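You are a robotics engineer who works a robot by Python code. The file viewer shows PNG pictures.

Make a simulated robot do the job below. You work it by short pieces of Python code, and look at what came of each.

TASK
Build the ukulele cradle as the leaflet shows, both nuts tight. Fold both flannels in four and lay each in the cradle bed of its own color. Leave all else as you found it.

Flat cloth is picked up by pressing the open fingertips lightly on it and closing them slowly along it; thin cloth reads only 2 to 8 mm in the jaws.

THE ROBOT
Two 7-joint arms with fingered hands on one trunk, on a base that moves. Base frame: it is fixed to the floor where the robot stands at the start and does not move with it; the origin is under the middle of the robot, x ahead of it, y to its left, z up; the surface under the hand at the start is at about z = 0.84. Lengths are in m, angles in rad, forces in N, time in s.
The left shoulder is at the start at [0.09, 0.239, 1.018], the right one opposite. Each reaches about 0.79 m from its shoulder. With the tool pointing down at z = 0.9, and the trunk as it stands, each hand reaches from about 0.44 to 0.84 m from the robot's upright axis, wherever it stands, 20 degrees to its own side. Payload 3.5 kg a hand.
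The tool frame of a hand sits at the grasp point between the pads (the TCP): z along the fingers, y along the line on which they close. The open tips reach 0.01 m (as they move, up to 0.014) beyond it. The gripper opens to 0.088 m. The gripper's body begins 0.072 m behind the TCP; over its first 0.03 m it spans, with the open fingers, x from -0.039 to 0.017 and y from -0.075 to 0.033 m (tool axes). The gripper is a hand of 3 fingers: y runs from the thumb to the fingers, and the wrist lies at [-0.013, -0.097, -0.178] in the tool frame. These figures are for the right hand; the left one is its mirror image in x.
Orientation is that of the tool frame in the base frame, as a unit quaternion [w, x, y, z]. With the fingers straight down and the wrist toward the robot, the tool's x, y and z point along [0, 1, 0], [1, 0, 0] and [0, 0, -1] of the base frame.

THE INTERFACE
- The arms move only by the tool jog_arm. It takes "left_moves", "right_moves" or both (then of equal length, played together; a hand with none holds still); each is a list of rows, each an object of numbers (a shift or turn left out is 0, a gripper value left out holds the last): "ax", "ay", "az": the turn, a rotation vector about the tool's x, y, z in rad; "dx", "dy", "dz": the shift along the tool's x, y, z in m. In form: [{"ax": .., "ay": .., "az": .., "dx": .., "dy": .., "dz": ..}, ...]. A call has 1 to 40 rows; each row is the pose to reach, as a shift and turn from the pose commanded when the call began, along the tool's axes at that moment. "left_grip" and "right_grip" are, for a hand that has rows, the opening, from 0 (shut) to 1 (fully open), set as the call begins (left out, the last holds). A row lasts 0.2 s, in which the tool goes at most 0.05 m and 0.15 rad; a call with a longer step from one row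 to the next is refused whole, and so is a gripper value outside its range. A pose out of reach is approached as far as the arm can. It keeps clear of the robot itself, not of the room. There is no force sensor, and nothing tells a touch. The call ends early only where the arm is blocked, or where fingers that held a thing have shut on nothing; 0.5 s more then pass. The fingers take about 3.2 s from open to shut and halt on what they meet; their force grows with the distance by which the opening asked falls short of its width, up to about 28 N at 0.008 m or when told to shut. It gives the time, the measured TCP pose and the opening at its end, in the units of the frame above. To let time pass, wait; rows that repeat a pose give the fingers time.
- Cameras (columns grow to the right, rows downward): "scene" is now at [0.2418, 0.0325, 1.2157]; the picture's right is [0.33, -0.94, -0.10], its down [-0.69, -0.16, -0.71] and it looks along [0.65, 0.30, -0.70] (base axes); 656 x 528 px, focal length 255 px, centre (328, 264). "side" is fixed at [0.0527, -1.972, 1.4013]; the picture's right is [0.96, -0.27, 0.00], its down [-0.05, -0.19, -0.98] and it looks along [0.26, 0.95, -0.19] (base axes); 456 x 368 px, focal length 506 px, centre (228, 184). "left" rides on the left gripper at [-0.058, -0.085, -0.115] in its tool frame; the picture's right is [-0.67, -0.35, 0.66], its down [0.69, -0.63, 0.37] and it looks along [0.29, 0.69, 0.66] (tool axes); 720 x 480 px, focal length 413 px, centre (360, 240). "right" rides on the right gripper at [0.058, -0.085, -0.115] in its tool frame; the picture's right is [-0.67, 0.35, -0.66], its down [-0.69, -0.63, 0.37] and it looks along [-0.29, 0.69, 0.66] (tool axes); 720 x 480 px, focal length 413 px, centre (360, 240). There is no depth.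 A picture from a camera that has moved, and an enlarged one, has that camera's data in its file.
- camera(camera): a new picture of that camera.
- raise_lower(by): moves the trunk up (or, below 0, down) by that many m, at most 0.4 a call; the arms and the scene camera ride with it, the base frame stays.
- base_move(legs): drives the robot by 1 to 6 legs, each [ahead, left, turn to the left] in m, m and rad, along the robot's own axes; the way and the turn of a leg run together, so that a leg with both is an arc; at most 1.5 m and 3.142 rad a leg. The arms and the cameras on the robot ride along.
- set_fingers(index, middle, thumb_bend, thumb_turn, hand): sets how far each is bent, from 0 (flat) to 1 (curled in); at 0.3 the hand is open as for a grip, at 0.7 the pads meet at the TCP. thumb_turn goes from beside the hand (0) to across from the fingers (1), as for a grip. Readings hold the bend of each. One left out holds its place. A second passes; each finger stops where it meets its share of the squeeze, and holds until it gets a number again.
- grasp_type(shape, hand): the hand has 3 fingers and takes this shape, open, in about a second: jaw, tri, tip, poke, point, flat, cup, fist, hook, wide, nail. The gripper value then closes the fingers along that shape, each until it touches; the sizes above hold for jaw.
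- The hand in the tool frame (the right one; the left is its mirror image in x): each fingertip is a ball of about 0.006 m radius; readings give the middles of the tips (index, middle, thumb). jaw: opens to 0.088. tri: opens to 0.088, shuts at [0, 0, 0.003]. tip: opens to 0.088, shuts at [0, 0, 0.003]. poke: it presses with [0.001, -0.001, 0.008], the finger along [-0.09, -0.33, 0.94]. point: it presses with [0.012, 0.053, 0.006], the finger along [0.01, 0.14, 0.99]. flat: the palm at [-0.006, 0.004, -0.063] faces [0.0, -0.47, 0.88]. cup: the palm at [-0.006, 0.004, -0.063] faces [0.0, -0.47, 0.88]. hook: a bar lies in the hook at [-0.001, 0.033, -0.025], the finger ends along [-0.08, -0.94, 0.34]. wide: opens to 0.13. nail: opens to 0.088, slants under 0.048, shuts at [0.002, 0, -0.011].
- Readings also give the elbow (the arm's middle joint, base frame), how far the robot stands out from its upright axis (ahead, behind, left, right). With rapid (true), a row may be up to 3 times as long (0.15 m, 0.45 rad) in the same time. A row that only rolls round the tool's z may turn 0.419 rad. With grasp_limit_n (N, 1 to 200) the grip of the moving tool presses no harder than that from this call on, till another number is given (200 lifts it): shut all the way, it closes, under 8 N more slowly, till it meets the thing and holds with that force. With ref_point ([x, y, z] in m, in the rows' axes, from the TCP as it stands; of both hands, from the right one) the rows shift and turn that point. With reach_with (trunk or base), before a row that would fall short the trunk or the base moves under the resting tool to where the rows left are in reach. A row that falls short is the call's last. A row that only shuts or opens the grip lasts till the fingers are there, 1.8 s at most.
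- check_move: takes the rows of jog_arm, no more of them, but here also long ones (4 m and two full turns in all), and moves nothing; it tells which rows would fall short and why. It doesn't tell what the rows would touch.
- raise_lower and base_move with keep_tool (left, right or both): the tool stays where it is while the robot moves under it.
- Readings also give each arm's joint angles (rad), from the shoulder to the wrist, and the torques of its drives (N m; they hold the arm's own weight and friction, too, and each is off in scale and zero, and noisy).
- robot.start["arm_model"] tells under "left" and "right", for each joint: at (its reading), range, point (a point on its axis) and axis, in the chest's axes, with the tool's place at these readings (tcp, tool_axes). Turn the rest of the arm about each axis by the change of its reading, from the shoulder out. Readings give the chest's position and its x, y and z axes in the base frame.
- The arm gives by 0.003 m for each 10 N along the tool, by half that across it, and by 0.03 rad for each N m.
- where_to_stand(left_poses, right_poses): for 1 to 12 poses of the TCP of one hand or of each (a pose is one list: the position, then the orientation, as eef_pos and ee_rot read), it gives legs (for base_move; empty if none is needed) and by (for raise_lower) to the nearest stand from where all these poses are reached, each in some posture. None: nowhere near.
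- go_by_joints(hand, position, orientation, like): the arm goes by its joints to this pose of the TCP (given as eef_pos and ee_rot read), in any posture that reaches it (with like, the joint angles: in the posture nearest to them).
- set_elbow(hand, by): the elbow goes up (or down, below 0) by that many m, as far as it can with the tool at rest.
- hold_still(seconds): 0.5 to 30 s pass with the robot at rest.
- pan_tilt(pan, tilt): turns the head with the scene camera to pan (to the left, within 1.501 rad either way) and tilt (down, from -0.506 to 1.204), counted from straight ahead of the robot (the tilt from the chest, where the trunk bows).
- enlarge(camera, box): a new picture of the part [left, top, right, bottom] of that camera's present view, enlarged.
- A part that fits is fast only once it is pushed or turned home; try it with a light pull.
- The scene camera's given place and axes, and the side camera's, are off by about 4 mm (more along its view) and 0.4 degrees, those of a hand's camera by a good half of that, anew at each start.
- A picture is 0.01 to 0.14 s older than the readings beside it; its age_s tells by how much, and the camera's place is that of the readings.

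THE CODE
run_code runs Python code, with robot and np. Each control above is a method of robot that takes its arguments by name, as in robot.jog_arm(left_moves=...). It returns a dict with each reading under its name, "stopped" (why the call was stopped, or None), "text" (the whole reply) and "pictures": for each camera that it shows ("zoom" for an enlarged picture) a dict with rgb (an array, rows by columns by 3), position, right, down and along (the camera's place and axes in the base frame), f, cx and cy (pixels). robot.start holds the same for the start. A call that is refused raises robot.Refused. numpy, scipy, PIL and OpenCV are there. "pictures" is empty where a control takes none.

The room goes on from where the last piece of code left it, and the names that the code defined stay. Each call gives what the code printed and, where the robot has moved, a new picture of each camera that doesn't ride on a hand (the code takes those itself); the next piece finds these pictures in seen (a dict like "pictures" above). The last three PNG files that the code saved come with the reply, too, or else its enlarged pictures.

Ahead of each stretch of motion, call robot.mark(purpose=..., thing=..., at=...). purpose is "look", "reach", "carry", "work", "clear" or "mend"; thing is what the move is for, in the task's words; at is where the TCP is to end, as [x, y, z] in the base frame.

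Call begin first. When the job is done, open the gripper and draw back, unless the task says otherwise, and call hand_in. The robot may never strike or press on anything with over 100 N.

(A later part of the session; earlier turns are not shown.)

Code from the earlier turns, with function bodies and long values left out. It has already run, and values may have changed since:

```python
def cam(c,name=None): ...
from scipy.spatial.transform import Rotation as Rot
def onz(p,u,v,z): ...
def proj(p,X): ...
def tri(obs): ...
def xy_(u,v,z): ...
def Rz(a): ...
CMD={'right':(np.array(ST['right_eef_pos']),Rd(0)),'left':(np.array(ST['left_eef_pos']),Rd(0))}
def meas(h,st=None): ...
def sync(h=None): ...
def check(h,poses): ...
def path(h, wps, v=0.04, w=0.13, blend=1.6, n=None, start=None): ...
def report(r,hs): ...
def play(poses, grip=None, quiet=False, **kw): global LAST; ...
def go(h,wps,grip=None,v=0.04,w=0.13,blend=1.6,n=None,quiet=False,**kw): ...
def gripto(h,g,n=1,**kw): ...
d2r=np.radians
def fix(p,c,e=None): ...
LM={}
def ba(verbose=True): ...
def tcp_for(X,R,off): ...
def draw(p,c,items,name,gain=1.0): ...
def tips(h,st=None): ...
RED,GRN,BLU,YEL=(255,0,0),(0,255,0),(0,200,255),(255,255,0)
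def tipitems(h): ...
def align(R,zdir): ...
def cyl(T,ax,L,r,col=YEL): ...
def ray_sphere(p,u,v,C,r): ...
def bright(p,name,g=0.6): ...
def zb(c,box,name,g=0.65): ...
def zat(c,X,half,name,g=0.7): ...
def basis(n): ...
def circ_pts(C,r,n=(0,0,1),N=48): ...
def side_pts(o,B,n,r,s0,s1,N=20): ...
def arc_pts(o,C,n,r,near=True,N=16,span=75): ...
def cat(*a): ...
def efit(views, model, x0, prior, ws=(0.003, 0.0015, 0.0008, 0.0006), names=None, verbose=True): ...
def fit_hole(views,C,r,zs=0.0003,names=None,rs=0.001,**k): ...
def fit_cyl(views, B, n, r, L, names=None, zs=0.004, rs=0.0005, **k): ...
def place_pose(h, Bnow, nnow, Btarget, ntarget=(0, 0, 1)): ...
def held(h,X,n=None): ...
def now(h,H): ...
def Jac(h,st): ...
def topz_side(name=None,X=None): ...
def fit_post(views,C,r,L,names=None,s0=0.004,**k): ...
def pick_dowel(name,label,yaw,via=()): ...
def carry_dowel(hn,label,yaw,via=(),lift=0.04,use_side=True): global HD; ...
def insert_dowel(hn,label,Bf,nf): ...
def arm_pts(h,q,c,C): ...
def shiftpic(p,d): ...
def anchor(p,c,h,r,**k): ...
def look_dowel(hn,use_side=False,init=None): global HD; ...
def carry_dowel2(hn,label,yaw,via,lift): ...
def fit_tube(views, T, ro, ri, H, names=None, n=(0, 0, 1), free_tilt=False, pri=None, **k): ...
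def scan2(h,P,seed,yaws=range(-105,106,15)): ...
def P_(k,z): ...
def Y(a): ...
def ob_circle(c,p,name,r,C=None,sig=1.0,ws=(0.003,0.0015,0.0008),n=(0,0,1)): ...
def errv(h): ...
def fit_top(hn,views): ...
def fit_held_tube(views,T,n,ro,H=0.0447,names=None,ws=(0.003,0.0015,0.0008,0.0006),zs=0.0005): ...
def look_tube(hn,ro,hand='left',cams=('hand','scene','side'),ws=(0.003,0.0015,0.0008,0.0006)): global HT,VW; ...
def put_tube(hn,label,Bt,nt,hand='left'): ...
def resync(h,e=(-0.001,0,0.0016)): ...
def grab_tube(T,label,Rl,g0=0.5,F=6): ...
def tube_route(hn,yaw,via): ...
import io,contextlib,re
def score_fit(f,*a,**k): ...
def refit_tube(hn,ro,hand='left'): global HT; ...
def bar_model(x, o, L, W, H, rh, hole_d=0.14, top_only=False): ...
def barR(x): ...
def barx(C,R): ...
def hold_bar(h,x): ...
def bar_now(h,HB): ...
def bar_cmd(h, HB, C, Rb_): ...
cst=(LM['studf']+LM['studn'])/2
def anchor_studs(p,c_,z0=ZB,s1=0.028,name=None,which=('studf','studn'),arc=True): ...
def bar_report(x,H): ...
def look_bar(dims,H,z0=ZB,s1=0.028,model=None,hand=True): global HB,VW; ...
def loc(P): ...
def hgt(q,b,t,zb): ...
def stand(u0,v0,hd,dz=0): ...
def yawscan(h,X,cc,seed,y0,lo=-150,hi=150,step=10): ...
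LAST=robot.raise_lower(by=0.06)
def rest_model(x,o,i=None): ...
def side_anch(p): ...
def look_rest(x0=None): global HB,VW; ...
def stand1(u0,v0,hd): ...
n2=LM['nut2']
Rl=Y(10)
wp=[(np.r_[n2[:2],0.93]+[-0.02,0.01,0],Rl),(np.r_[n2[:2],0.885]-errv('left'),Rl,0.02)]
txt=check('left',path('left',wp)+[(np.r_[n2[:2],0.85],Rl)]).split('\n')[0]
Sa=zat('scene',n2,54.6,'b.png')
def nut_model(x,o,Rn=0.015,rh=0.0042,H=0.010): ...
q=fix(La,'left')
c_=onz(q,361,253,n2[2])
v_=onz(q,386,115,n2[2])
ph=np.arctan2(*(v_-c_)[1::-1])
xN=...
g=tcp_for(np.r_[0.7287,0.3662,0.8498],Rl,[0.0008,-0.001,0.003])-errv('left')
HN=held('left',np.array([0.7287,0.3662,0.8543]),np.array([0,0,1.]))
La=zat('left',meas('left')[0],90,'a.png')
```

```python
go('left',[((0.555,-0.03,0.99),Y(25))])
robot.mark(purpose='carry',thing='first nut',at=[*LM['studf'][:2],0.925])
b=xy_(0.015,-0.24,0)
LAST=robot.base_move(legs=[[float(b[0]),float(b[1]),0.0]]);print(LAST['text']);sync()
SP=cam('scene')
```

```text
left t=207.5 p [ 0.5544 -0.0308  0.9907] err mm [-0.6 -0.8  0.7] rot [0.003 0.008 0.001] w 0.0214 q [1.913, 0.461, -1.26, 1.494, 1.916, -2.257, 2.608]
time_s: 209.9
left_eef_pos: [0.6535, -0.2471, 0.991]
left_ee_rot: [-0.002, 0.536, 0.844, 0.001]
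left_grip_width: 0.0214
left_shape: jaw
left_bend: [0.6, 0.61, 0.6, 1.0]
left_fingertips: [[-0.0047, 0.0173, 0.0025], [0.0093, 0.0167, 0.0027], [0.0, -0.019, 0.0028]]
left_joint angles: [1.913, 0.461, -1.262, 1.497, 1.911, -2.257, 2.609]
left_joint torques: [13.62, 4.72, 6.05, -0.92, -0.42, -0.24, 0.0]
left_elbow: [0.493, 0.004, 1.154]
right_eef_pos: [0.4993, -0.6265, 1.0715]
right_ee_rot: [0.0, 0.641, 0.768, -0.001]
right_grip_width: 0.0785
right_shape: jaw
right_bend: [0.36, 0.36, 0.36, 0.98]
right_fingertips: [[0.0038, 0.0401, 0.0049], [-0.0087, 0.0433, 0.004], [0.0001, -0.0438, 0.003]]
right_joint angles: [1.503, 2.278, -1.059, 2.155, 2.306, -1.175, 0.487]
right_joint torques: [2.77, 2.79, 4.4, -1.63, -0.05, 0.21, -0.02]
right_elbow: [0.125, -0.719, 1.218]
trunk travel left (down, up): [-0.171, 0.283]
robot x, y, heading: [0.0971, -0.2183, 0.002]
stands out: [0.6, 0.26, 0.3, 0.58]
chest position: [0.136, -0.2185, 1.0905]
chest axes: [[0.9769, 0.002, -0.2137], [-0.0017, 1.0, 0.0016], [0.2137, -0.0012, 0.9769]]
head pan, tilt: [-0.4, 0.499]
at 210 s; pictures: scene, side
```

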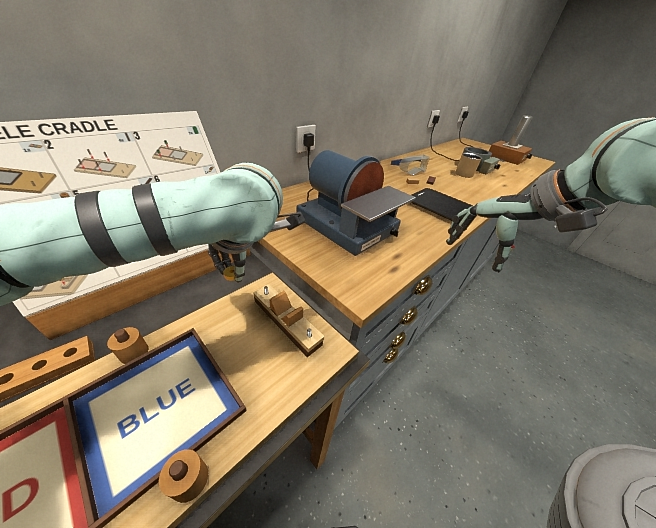

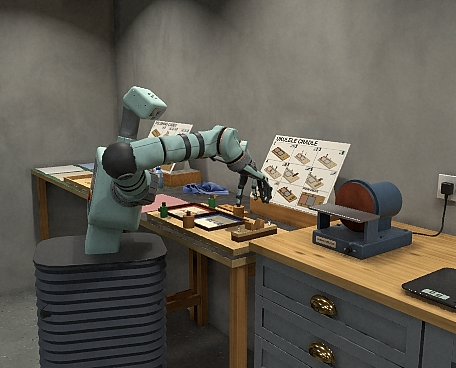

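```python
Sf=zat('scene',cst-[0,0,0.01],54.6,'a.png');Lf=zat('left',LM['studf'],150,'b.png')
it=[('circ',LM[k],0.003,RED) for k in('studf','studn')]+[('circ',np.r_[LM[k][:2],0.8985],0.0048,YEL) for k in('studf','studn')]+[('ball',LM['c3'],0.001,GRN)]
draw(Sf,'scene',it,'a.png',1.3);draw(Lf,'left',it,'b.png',1.3)
for z in (0.93,0.91):
  for y1 in (25,35,45):
    X=np.r_[LM['studf'][:2],z]
    ps=path('left',[(X+[0,0,0.03],Y(y1)),(X,Y(y1))],v=0.05);n0=len(ps)
    ys=list(np.arange(y1-10,-150,-10));ps+=[(X,Y(y)) for y in ys]
    txt=check('left',ps).split('\n')[0];m=re.search(r'row (\d+)',txt)
    print(z,y1,n0,(ys[int(m.group(1))-n0-1] if m and int(m.group(1))>n0 else None),txt[:170])
```

```text
0.93 25 4 -125 left hand would fall short: row 19, 20, 21 (row 19: the arm is stretched; short by 0.001 m and 0.052 rad; the last pose is in reach with the trunk moved by -0.15 m; with 
0.93 35 4 -125 left hand would fall short: row 20, 21, 22 (row 20: the arm is stretched; short by 0.001 m and 0.052 rad; the last pose is in reach with the trunk moved by -0.15 m; with 
0.93 45 5 -125 left hand would fall short: row 22, 23, 24 (row 22: the arm is stretched; short by 0.001 m and 0.052 rad; the last pose is in reach with the trunk moved by -0.15 m; with 
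0.91 25 4 -125 left hand would fall short: row 19, 20, 21 (row 19: the arm is stretched; short by 0.001 m and 0.07 rad; the last pose is in reach with the trunk moved by -0.15 m; with r
0.91 35 4 -125 left hand would fall short: row 20, 21, 22 (row 20: the arm is stretched; short by 0.001 m and 0.052 rad; the last pose is in reach with the trunk moved by -0.15 m; with 
0.91 45 5 -125 left hand would fall short: row 22, 23, 24 (row 22: the arm is stretched; short by 0.001 m and 0.07 rad; the last pose is in reach with the trunk moved by -0.15 m; with r
at 210 s; pictures: scene, side, a.png, b.png
```

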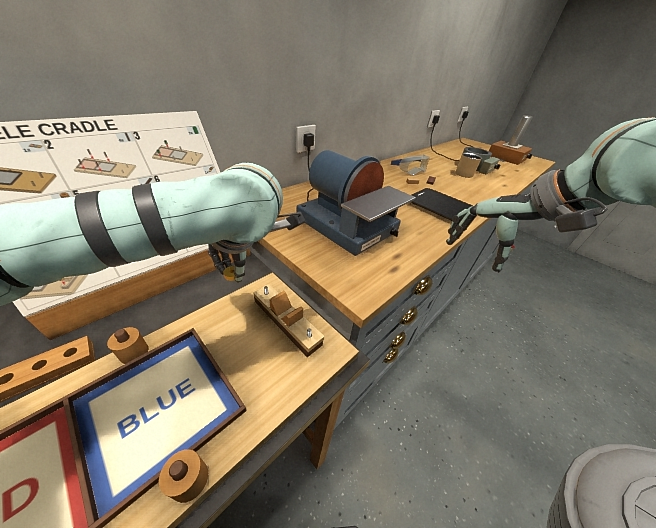

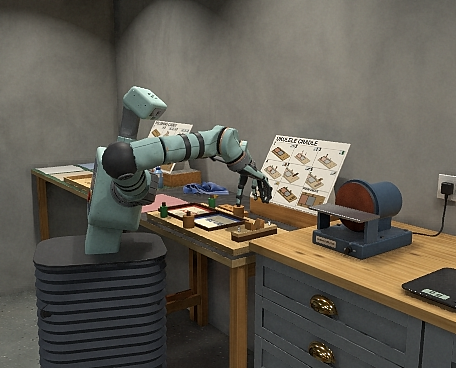

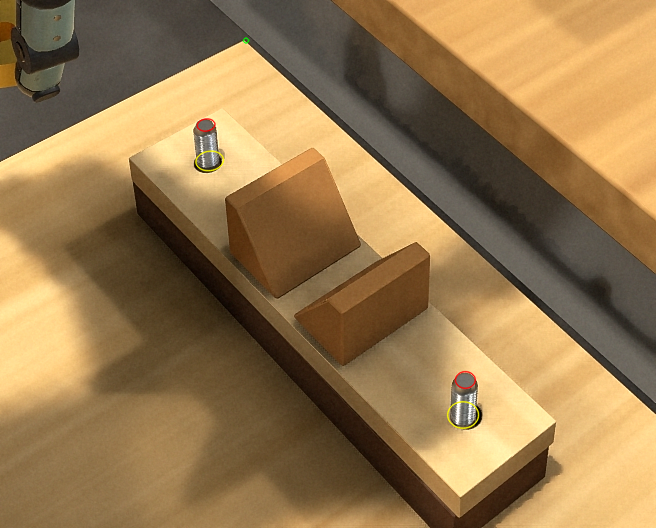

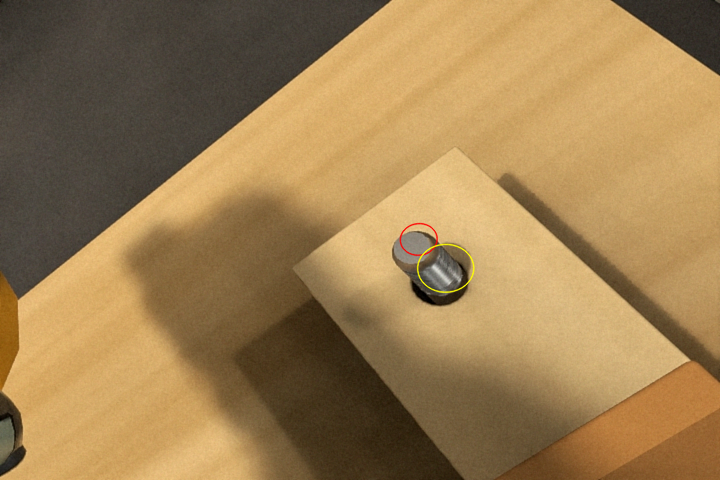

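```python
ND=(0.015,0.0042,0.0095)
sf=LM['studf'];Rl=Y(35)
t=tcp_for(sf+[0,0,0.014+0.005],Rl,HN[0])
go('left',[(t+[0,0,0.02],Rl,0.03),(t,Rl,0.01)])
La=zat('left',sf+[0,0,0.012],90,'a.png');Sa=zat('scene',sf,54.6,'b.png');Da=zat('side',sf,20,'c.png');print(now('left',HN))
```

```text
left t=211.8 p [ 0.6743 -0.307   0.9336] err mm [ 0.7 -0.9 -0. ] rot [-0.004  0.    -0.003] w 0.0214 q [1.899, 0.159, -1.33, 1.079, 1.798, -2.169, 2.627]
(array([ 0.673 , -0.3069,  0.9357]), array([-0.0038,  0.0055,  1.    ]))
at 212 s; pictures: scene, side, a.png, b.png, c.png
```

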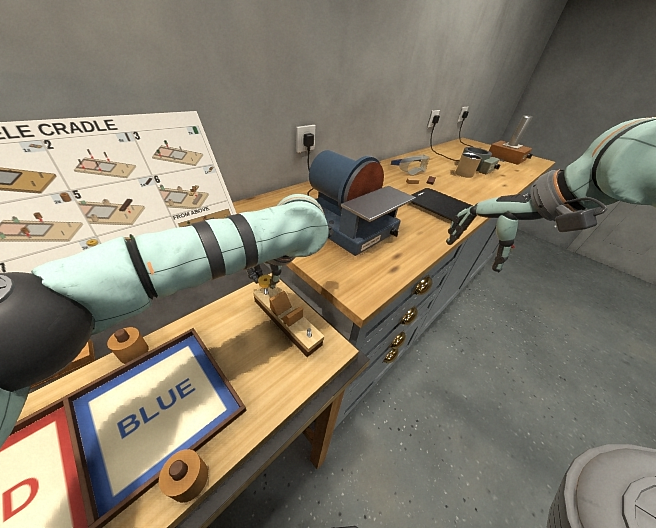

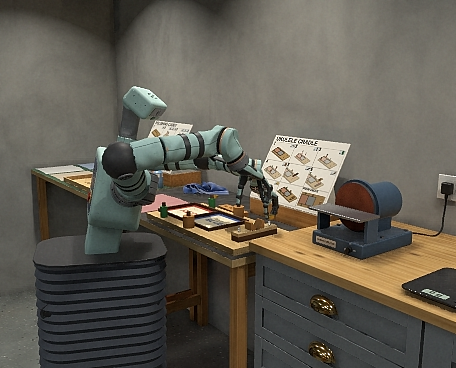

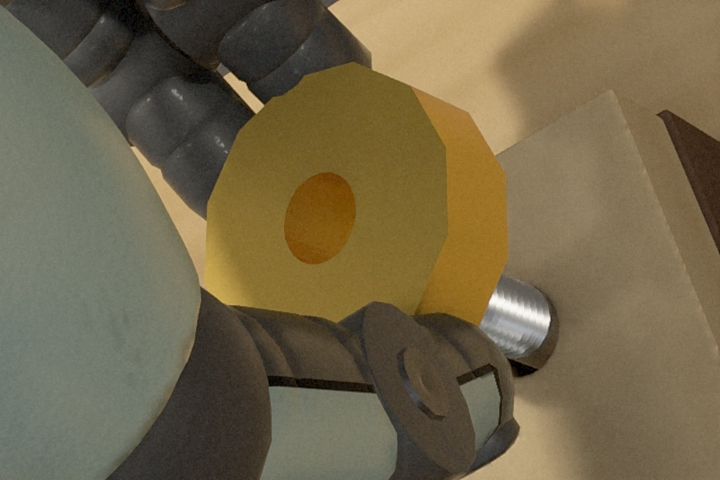

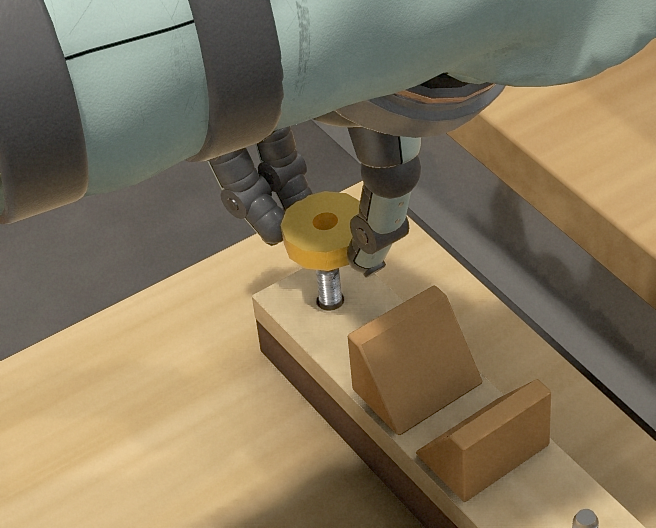

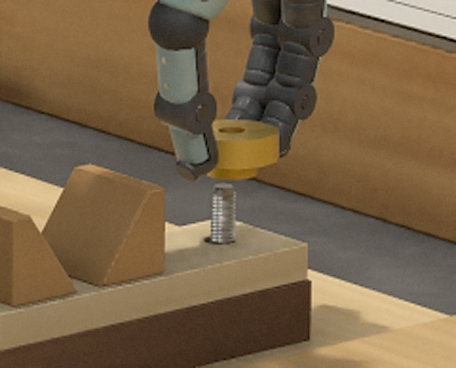

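```python
ZR=0.8985
def anchor_stud1(p,c_,k,s1=0.008,arc=True):
    q=fix(p,c_);S=LM[k];d=(S-q['position']);d/=np.linalg.norm(d);e1=np.cross(d,[0,0,1.]);e1/=np.linalg.norm(e1);e2=np.cross(e1,d)
    return q,e1,e2
def nut_center(views): return tri([(fix(p,c_),u,v) for p,c_,u,v in views])
DaA=side_anch(Da)
print(proj(fix(DaA,'side'),sf),proj(fix(Sa,'scene'),np.r_[sf[:2],ZR+0.005]),proj(fix(La,'left'),np.r_[sf[:2],ZR]))
C,e=nut_center([(Sa,'scene',325,221),(DaA,'side',232,129.5)]);print(C,e,C-sf)
q=fix(La,'left');cL=onz(q,320,218,C[2]);print('hand cam',cL,cL-C)
LaA=shiftpic(La,C-cL)
v_=onz(fix(LaA,'left'),353,63,C[2]);ph=np.arctan2(*(v_-C)[1::-1])
xN=efit([(LaA,'left'),(Sa,'scene'),(DaA,'side')],lambda x,o,i:nut_model(x,o,*ND),[*C,ph,0,0],[.002,.002,.002,.1,.1,.1],ws=(0.0015,0.0008,0.0006),names=['a.png','b.png','c.png']);print(xN,xN[:3]-sf)
xN1=efit([(La,'left')],lambda x,o,i:nut_model(x,o,*ND),[*cL,ph,0,0],[.002,.002,.002,.1,.1,.1],ws=(0.0015,0.0008,0.0006));print(xN1,held('left',xN1[:3]))
```

```text
[223.5444 186.7955] [330.7007 288.7599] [530.1848 308.8454]
[ 0.6744 -0.3067  0.9354] [0.0003 0.0003] [ 0.0021 -0.0007  0.0187]
hand cam [ 0.6727 -0.3063  0.9354] [-0.0017  0.0003  0.    ]
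fit ['left 80/92', 'scene 76/92', 'side 68/92']
[ 0.6744 -0.3065  0.9353 -0.2163 -0.0324 -0.0189] [ 0.0021 -0.0005  0.0185]
fit ['left 82/92']
[ 0.673  -0.3057  0.9347 -0.1953 -0.0202 -0.023 ] (array([ 0.0018, -0.0003, -0.0011]), None)
at 212 s; pictures: a.png, b.png, c.png
```

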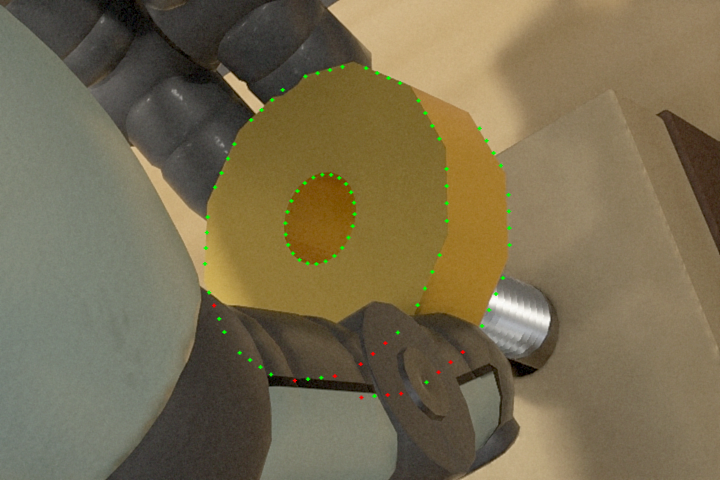

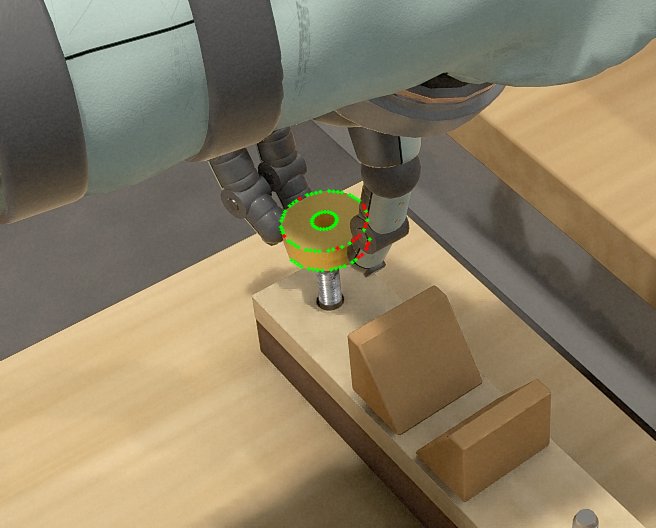

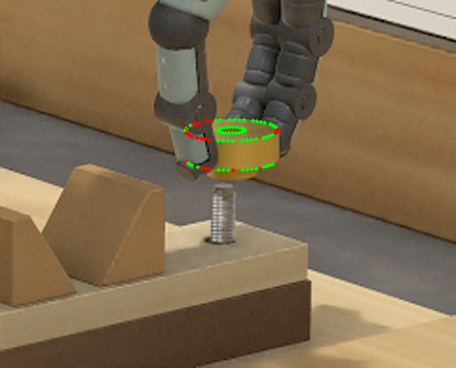

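```python
nN=Rot.from_rotvec([-0.026,-0.021,0]).apply([0,0,1.])
OFF=np.array([0.0018,-0.0003,-0.0011])
p1,R1_=place_pose('left',xN[:3],nN,sf+[0,0,0.0155])
robot.mark(purpose='carry',thing='first nut',at=list(p1-[0,0,0.005]))
tq=LAST['left_joint torques']
go('left',[(p1,R1_,0.003)]);e0=errv('left');tq=LAST['left_joint torques']
def nut_seen(k,guess,ph=None,save=True):
    Sa=zat('scene',LM[k],54.6,'b.png');Da=side_anch(zat('side',LM[k],20,'c.png'));best=None
    for dph in ((0,d2r(10),d2r(20)) if ph is None else (ph,)):
        r=score_fit(efit,[(Sa,'scene'),(Da,'side')],lambda x,o,i:nut_model(x,o,*ND),[*guess,dph,0,0],[.002,.002,.003,.2,.03,.03],ws=(0.003,0.0015,0.0008,0.0006))
        if best is None or r[0]>best[0]: best=r
    x=efit([(Sa,'scene'),(Da,'side')],lambda x,o,i:nut_model(x,o,*ND),best[1],[.002,.002,.003,.2,.03,.03],ws=(0.0008,0.0006),names=['b.png','c.png'])
    print('nut',(x[:3]-LM[k])*1000,'phase',np.degrees(x[3])%30,'tilt',x[4:]);return x
x1=nut_seen('studf',sf+[0,0,0.0155],xN[3])
```

```text
left t=213.4 p [ 0.6715 -0.3052  0.931 ] err mm [-0.   0.3  0.4] rot [-0.008 -0.003  0.001] w 0.0214 q [1.904, 0.145, -1.339, 1.058, 1.827, -2.196, 2.627]
fit ['scene 77/92', 'side 65/92']
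nut [-1.212   1.1195 15.8238] phase 18.10645707401741 tilt [-0.0136 -0.0007]
at 213 s; pictures: scene, side, b.png, c.png
```

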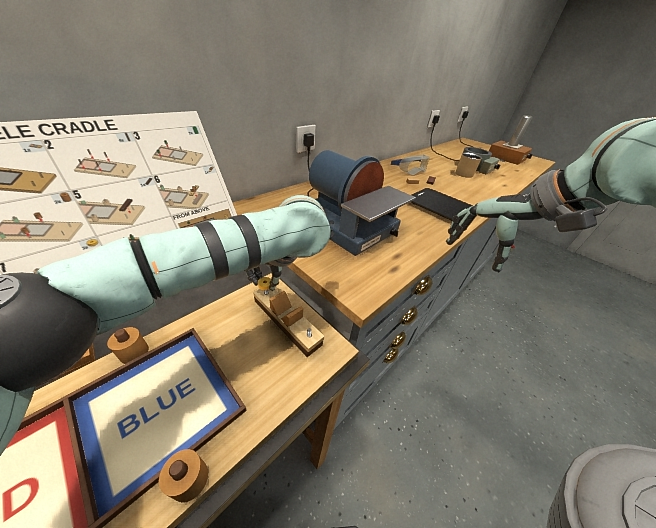

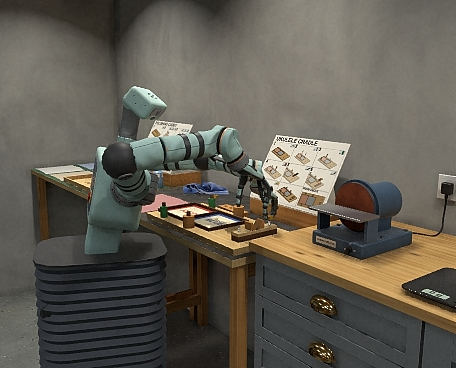

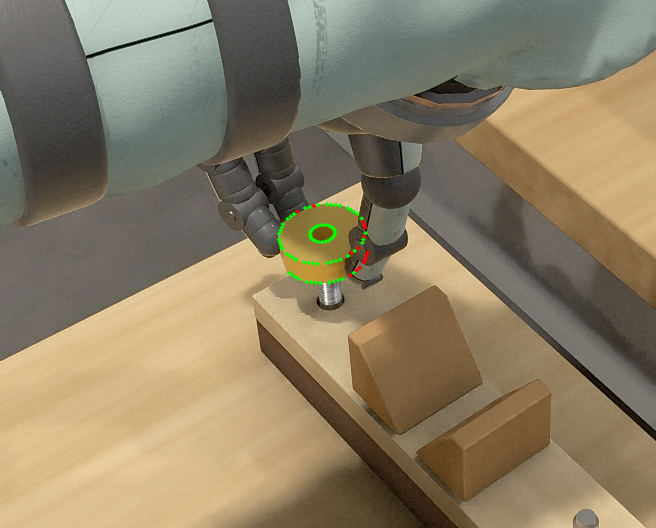

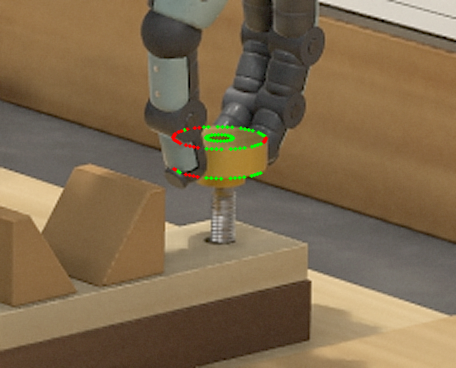

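```python
p,R_=CMD['left'];d=np.r_[(sf-x1[:3])[:2]*0.7,0]
go('left',[(p+d+[0,0,-0.0005],None,0.0015),(p+d+[0,0,-0.006],None,0.002)],blend=1)
print(tq,LAST['left_joint torques'],LAST['left_fingertips'])
x1=nut_seen('studf',sf+[0,0,0.011],x1[3])
La=zat('left',sf+[0,0,0.008],90,'a.png')
```

```text
left t=214.9 p [ 0.6728 -0.3057  0.9245] err mm [ 0.4  0.6 -0.1] rot [-0.008 -0.003  0.001] w 0.0214 q [1.892, 0.138, -1.342, 1.047, 1.808, -2.18, 2.618]
[13.88, 4.72, 5.08, -0.74, -0.42, -0.2, 0.02] [13.89, 5.37, 4.89, -0.69, -0.46, -0.19, 0.02] [[-0.0047, 0.0173, 0.0025], [0.0093, 0.0167, 0.0027], [0.0, -0.019, 0.0028]]
fit ['scene 79/92', 'side 73/92']
nut [0.4689 0.534  9.4227] phase 18.272159343223034 tilt [-0.0135 -0.0012]
at 215 s; pictures: scene, side, b.png, c.png, a.png
```

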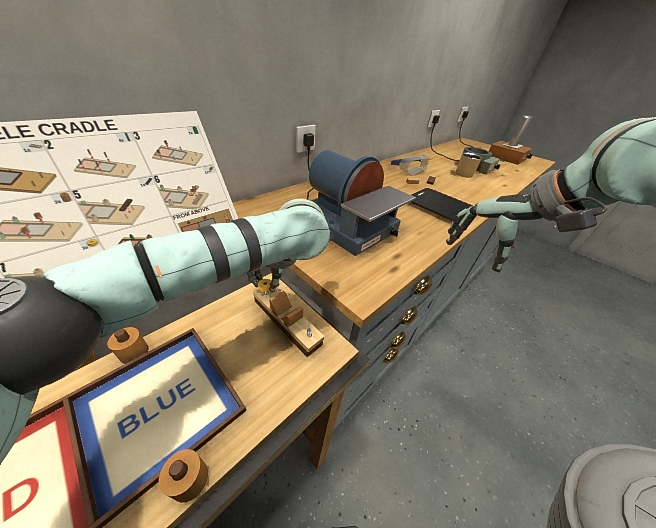

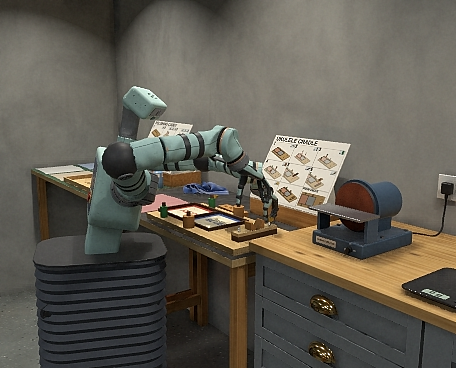

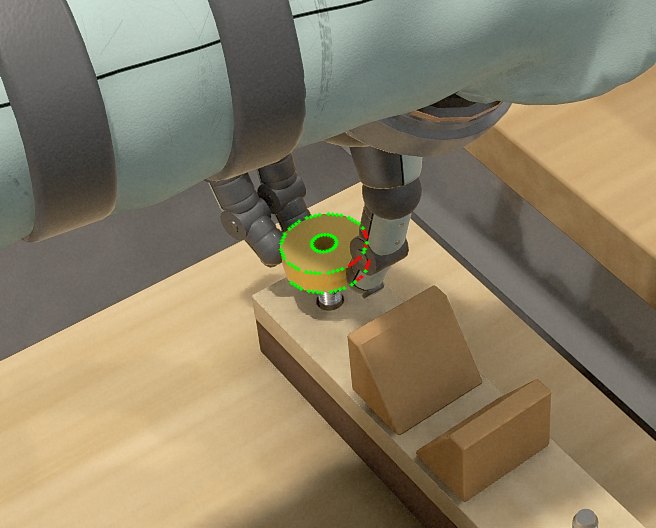

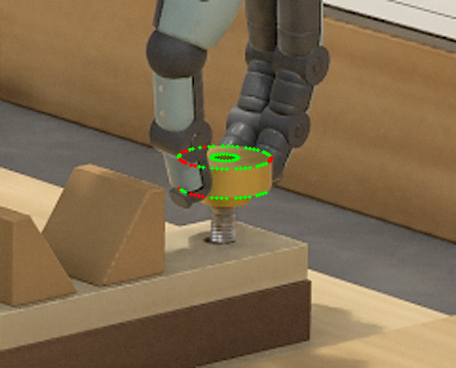

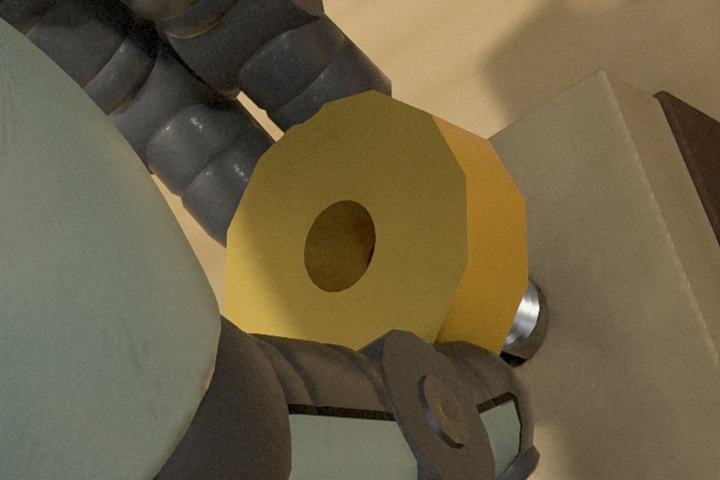

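```python
def fz(h,tq_ref):
    J=Jac(h,LAST);dt=np.array(LAST[h+'_joint torques'])-np.array(tq_ref)
    return -np.linalg.lstsq(J.T,dt,rcond=1e-3)[0]
tq=LAST['left_joint torques'];z0=errv('left')[2]
for k in range(4):
    p=CMD['left'][0];go('left',[(p+[0,0,-0.0035],None,0.002)],blend=0.5)
    print(fz('left',tq).round(2),LAST['left_joint torques'])
    if errv('left')[2]-z0>0.0009: break
x1=nut_seen('studf',np.r_[sf[:2],meas('left')[0][2]+0.0016],x1[3])
La=zat('left',sf+[0,0,0.004],90,'a.png')
```

```text
left t=215.8 p [ 0.6723 -0.3058  0.9209] err mm [-0.1  0.5 -0.2] rot [-0.008 -0.003  0.001] w 0.0214 q [1.887, 0.136, -1.346, 1.049, 1.801, -2.176, 2.62]
[-3.41  6.07  0.02 -1.19 -0.75 -0.76] [14.05, 4.33, 4.9, -1.03, -0.36, -0.27, -0.01]
left t=216.8 p [ 0.6727 -0.3056  0.9175] err mm [ 0.3  0.7 -0.1] rot [-0.008 -0.003  0.001] w 0.0214 q [1.88, 0.134, -1.347, 1.047, 1.792, -2.169, 2.616]
[-0.46  0.7  -0.34 -0.3  -0.19 -0.24] [13.97, 5.44, 4.76, -0.89, -0.4, -0.28, 0.02]
left t=217.9 p [ 0.6725 -0.3059  0.9156] err mm [0.1 0.4 1.5] rot [-0.008 -0.003  0.001] w 0.0214 q [1.876, 0.129, -1.349, 1.04, 1.785, -2.162, 2.613]
[-5.58  8.25  4.48 -1.38 -0.93 -0.79] [12.21, 3.37, 4.22, -1.02, -0.1, 0.13, -0.08]
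fit ['scene 83/92', 'side 62/92']
nut [-0.19    0.5374  1.1769] phase 19.18330889026351 tilt [-0.0014 -0.0029]
at 218 s; pictures: scene, side, b.png, c.png, a.png
```

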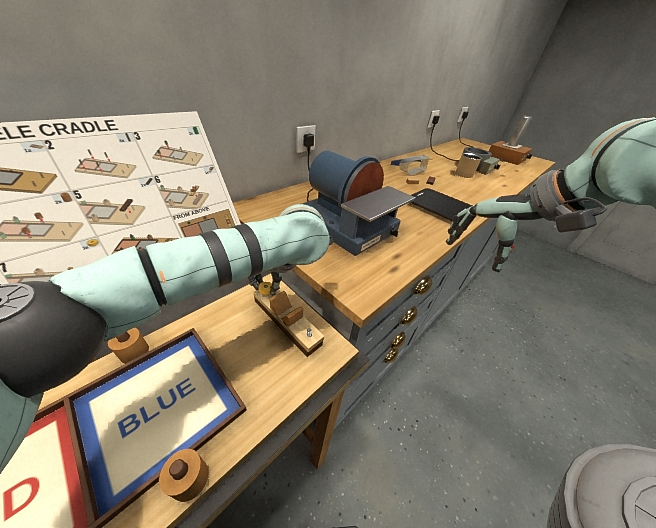

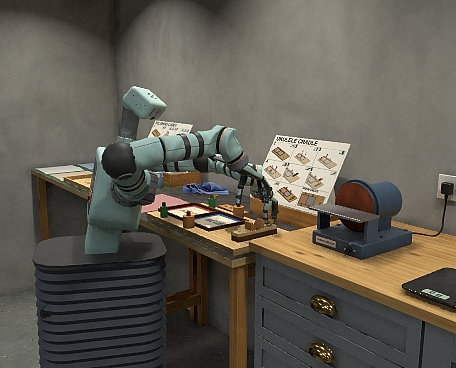

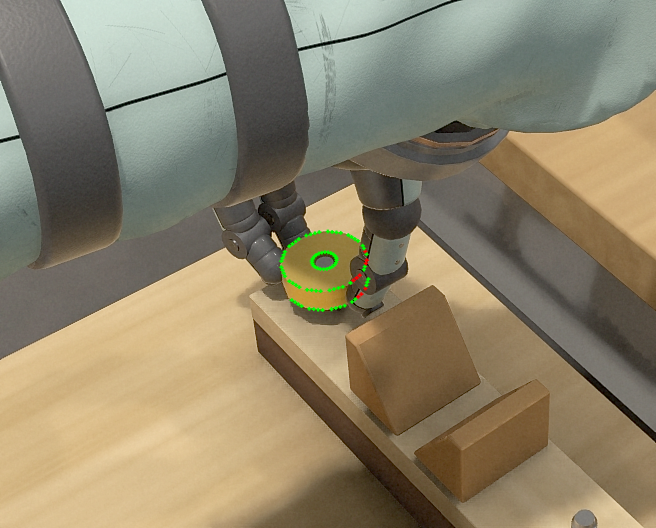

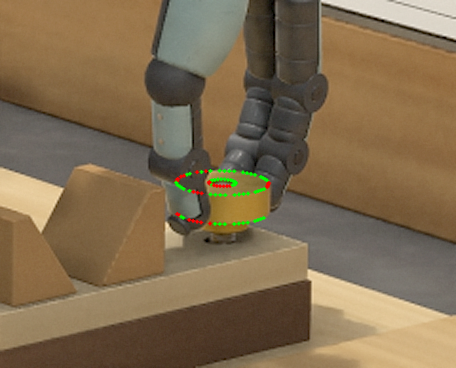

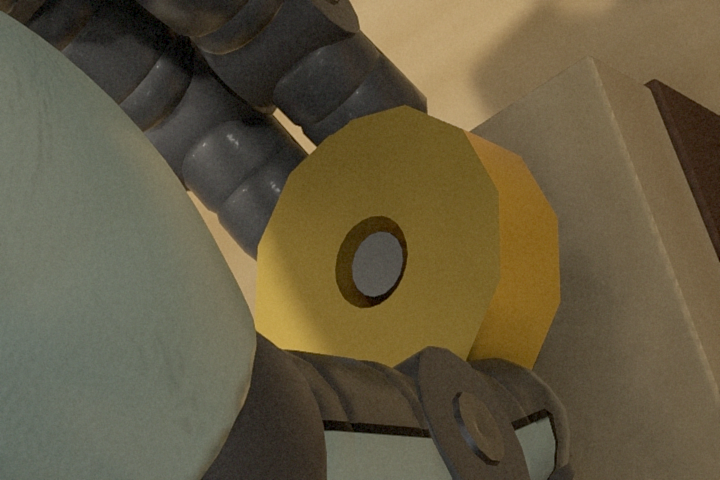

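```python
def turn_poses(h,ang,dz=0,step=0.14,off=None,ease=1.2):
    p,R=CMD[h];piv=p+R@(OFF if off is None else off);T=abs(ang)/step;N=int(np.ceil(T+ease));out=[]
    for k in range(1,N+1):
        s=np.clip((k-np.linspace(0,ease,9))/(N-ease),0,1).mean() if k<N else 1
        D=Rz(ang*s);out.append((piv+D@(p-piv)+[0,0,dz*s],D@R))
    return out
robot.mark(purpose='work',thing='first nut',at=list(CMD['left'][0]))
ps=turn_poses('left',d2r(-132),-0.0005);txt=check('left',ps).split('\n')[0];print(len(ps),txt);assert txt.startswith('every')
play({'left':ps},{'left':0},grasp_limit_n=10);print(LAST['left_fingertips'],LAST['left_elbow'])
x2=nut_seen('studf',x1[:3]-[0,0,0.001],x1[3]+d2r(-132))
La=zat('left',sf+[0,0,0.002],90,'a.png')
```

```text
18 every row is in reach
left t=221.9 p [ 0.671  -0.3055  0.9151] err mm [ 1.7 -0.4  1.5] rot [-0.013 -0.006 -0.002] w 0.0218 q [1.562, 0.33, -0.869, 1.038, 2.059, -1.534, -0.354]
[[-0.0049, 0.0177, 0.0032], [0.0093, 0.0167, 0.0027], [0.001, -0.0173, 0.0019]] [0.492, 0.001, 1.045]
fit ['scene 86/92', 'side 49/92']
nut [-0.2864  0.4535  0.8747] phase 5.558142914075489 tilt [-0.0083 -0.0064]
at 222 s; pictures: scene, side, b.png, c.png, a.png
```

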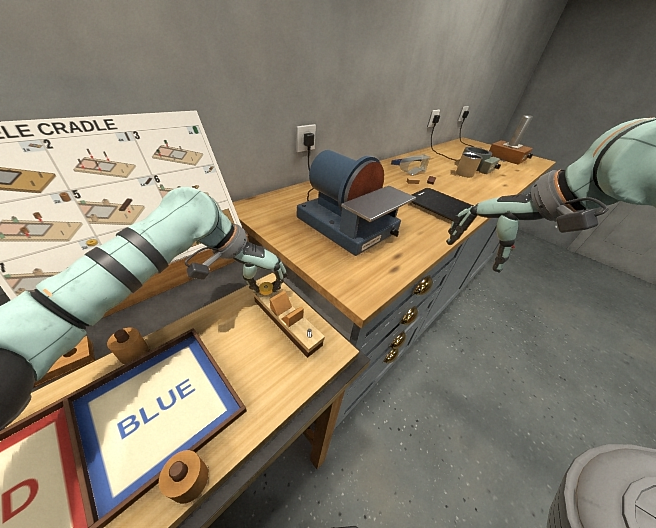

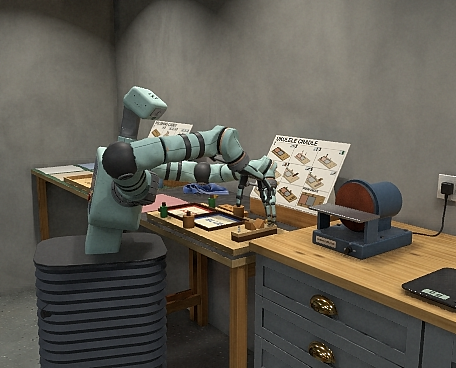

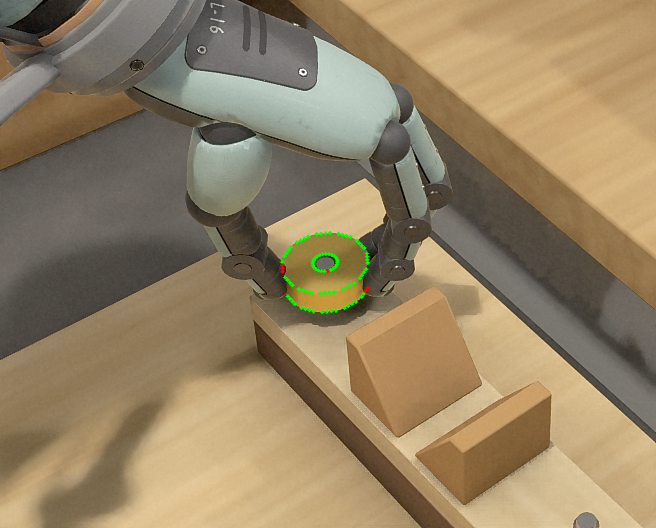

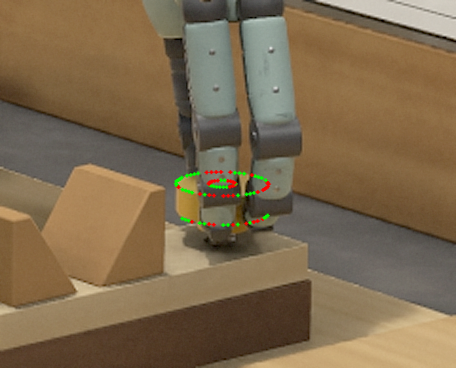

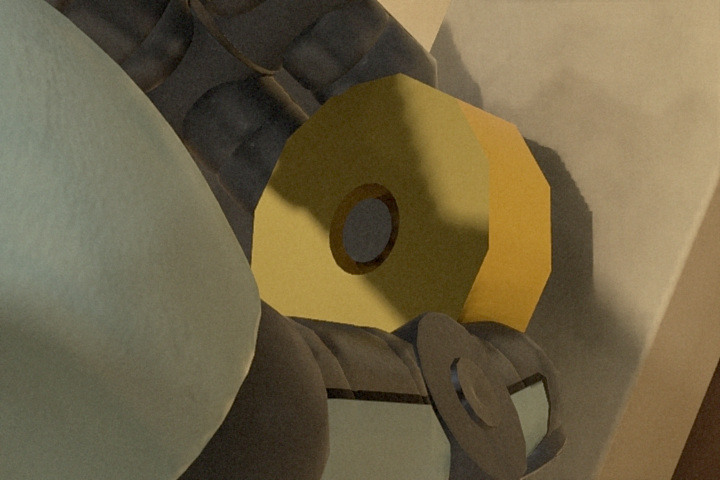

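```python
def roll_rows(ang,step=0.27,ease=1.5):
    T=abs(ang)/step;N=int(np.ceil(T+ease));return [ang*(np.clip((k-np.linspace(0,ease,9))/(N-ease),0,1).mean() if k<N else 1) for k in range(1,N+1)]
def roll(h,ang,grip=None,step=0.27,hold=0,**kw):
    # pure roll about the (vertical) tool z; ang>0 is counter-clockwise from above
    global LAST
    a={h+'_moves':[{'az':0.0}]*hold+[{'az':float(-x)} for x in roll_rows(ang,step)]}
    if grip is not None: a[h+'_grip']=grip
    r=robot.jog_arm(**a,**kw);LAST=r;p,R=CMD[h];CMD[h]=(p,R@Rz(-ang))
    if r['stopped']: print('STOPPED',r['stopped'])
    return r
def yaw_of(R): return np.degrees(np.arctan2(R[1,1],R[0,1]))
def nut_hand(k,ztop,name='a.png',ph=None):
    La=zat('left',np.r_[LM[k][:2],ztop],80,name);best=None
    for dph in ((0,d2r(10),d2r(20)) if ph is None else (ph,)):
        r=score_fit(efit,[(La,'left')],lambda x,o,i:nut_model(x,o,*ND),[*LM[k][:2],ztop,dph,0,0],[.002,.002,1e-5,.2,1e-4,1e-4],ws=(0.003,0.0015,0.0007,0.0004))
        if best is None or r[0]>best[0]: best=r
    x=best[1]
    s=efit([(La,'left')],lambda y,o,i:circ_pts([x[0],x[1],y[0]],0.003),[LM[k][2]],[0.002],ws=(0.001,0.0005,0.0003),verbose=False)
    return x,ztop-s[0],best[2]
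x,dzs,sc=nut_hand('studf',0.9175);print(x,dzs,sc,np.degrees(x[3])%30,held('left',x[:3]))
ztop=0.9174
p,R=CMD['left'];yw=yaw_of(R);print(yw)
play({'left':[(p,R),(np.r_[sf[:2]+[-0.0004,0],ztop-0.001],Y(yw))]},{'left':0.45})
roll('left',d2r(35-yw));report(LAST,['left'])
x,dzs,sc=nut_hand('studf',ztop,'a.png',x[3]);print(x,dzs,sc,np.degrees(x[3])%30,held('left',x[:3]))
x2=nut_seen('studf',x2[:3],x2[3])
```

```text
[ 0.6719 -0.3074  0.9175  0.0859 -0.     -0.    ] 0.000494831214329361 fit ['left 87/92'] 4.922965993310166 (array([ 0.0013,  0.0018, -0.0023]), None)
-96.9978135297266
left t=223.7 p [ 0.6715 -0.3059  0.9168] err mm [-0.4  0.1  0.4] rot [-0.004 -0.002  0.   ] w 0.0382 q [1.583, 0.305, -0.866, 0.967, 2.101, -1.574, -0.358]
left t=226.4 p [ 0.6721 -0.3048  0.917 ] err mm [0.2 1.2 0.6] rot [-0.001 -0.002  0.006] w 0.0382 q [1.887, 0.157, -1.374, 1.093, 1.789, -2.136, 2.646]
[ 0.6709 -0.3051  0.9174  0.101   0.     -0.    ] 0.0004967758237564013 fit ['left 88/92'] 5.787396642758596 (array([ 0.0005, -0.0012, -0.0004]), None)
fit ['scene 83/92', 'side 76/92']
nut [-0.1115  0.4399  0.7414] phase 6.118988222390186 tilt [-0.0006 -0.0053]
at 226 s; pictures: scene, side, a.png, b.png, c.png
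```

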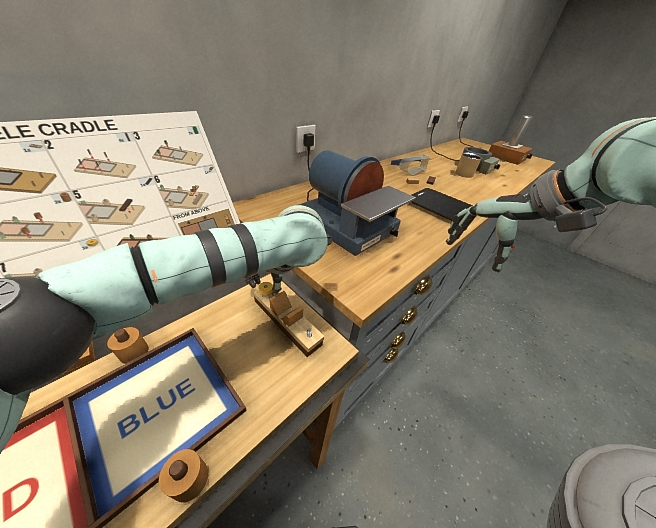

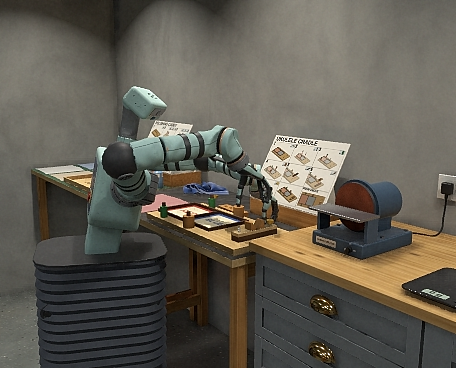

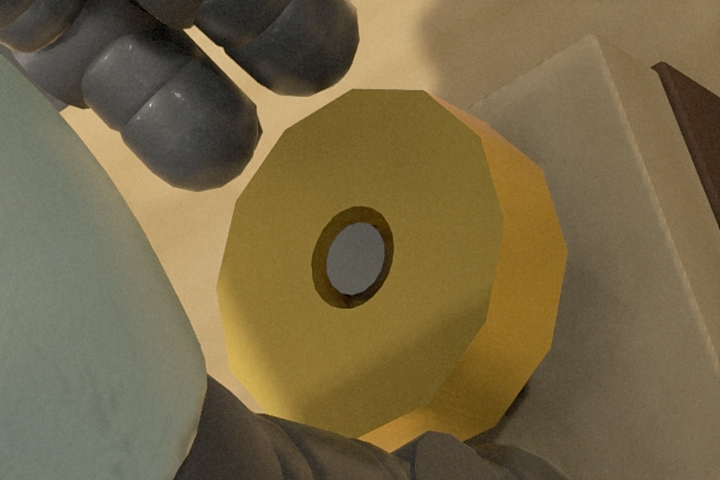

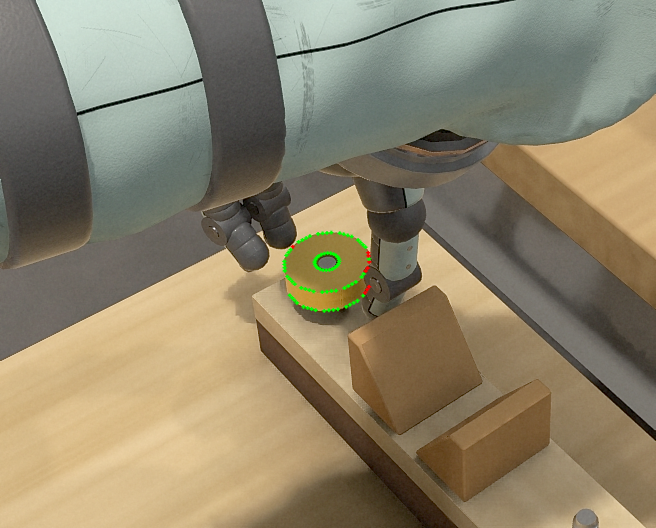

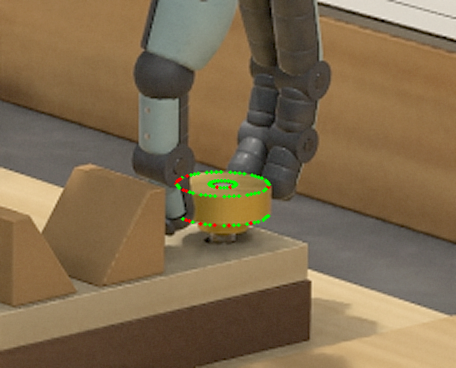

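```python
def stroke(k,ztop,ang=-135,F=10,back=True,op=0.42,step=0.25,ph=None):
    gripto('left',0,grasp_limit_n=F,quiet=True)
    xa,da,_=nut_hand(k,ztop,'a.png');ya=yaw_of(meas('left')[1]);ta=LAST['time_s']
    roll('left',d2r(ang),step=step)
    xb_,db,sc=nut_hand(k,ztop-0.0005,'b.png');yb=yaw_of(meas('left')[1])
    slip=((np.degrees(xb_[3]-xa[3])-(yb-ya))+15)%30-15
    xs_=nut_seen(k,np.r_[LM[k][:2],ztop-0.0005],xb_[3])
    print('t %.1f turned %.1f slip %.1f  nut over stud %.2f -> %.2f'%(LAST['time_s'],yb-ya,slip,da*1000,db*1000),'err',(errv('left')*1000).round(1),'yaw lag %.1f'%(yb-yaw_of(CMD['left'][1])),LAST['left_joint torques'][4:],LAST['left_grip_width'],sc)
    return xs_[2],slip
def swing_back(ztop,ang=135,op=0.42):
    p,R=CMD['left']
    play({'left':[(np.r_[p[:2],ztop-0.001-0.0005],R)]},{'left':op},quiet=True)
    roll('left',d2r(ang),step=0.3)
for i in range(4):
    z,slip=stroke('studf',ztop);ztop-=0.00047
    if abs(slip)>6: break
    swing_back(ztop)
print(ztop,LAST['time_s'])
```

```text
fit ['scene 80/92', 'side 58/92']
nut [-0.2325  0.3794  0.341 ] phase 19.666034748212205 tilt [-0.0062 -0.0016]
t 230.7 turned -135.2 slip -0.3  nut over stud 0.50 -> -0.02 err [ 1.3 -0.5  0.1] yaw lag 0.0 [0.39, -0.16, 0.07] 0.0199 fit ['left 84/92']
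fit ['scene 89/92', 'side 50/92']
nut [-0.1968  0.3891 -0.1666] phase 6.150239091662217 tilt [-0.0035 -0.0031]
t 238.2 turned -134.8 slip 4.3  nut over stud 0.05 -> -0.51 err [ 0.9  0.  -0.1] yaw lag 0.2 [0.71, 0.47, 0.08] 0.0209 fit ['left 84/92']
fit ['scene 88/92', 'side 60/92']
nut [-0.1441  0.4428 -0.641 ] phase 20.042021560149003 tilt [-0.003 -0.003]
t 245.9 turned -135.4 slip -13.5  nut over stud -0.43 -> -1.12 err [ 1.   0.  -0.1] yaw lag -0.3 [0.91, 0.09, 0.07] 0.0214 fit ['left 85/92']
0.9159900000000001 245.9
at 246 s; pictures: scene, side, a.png, b.png, c.png
```

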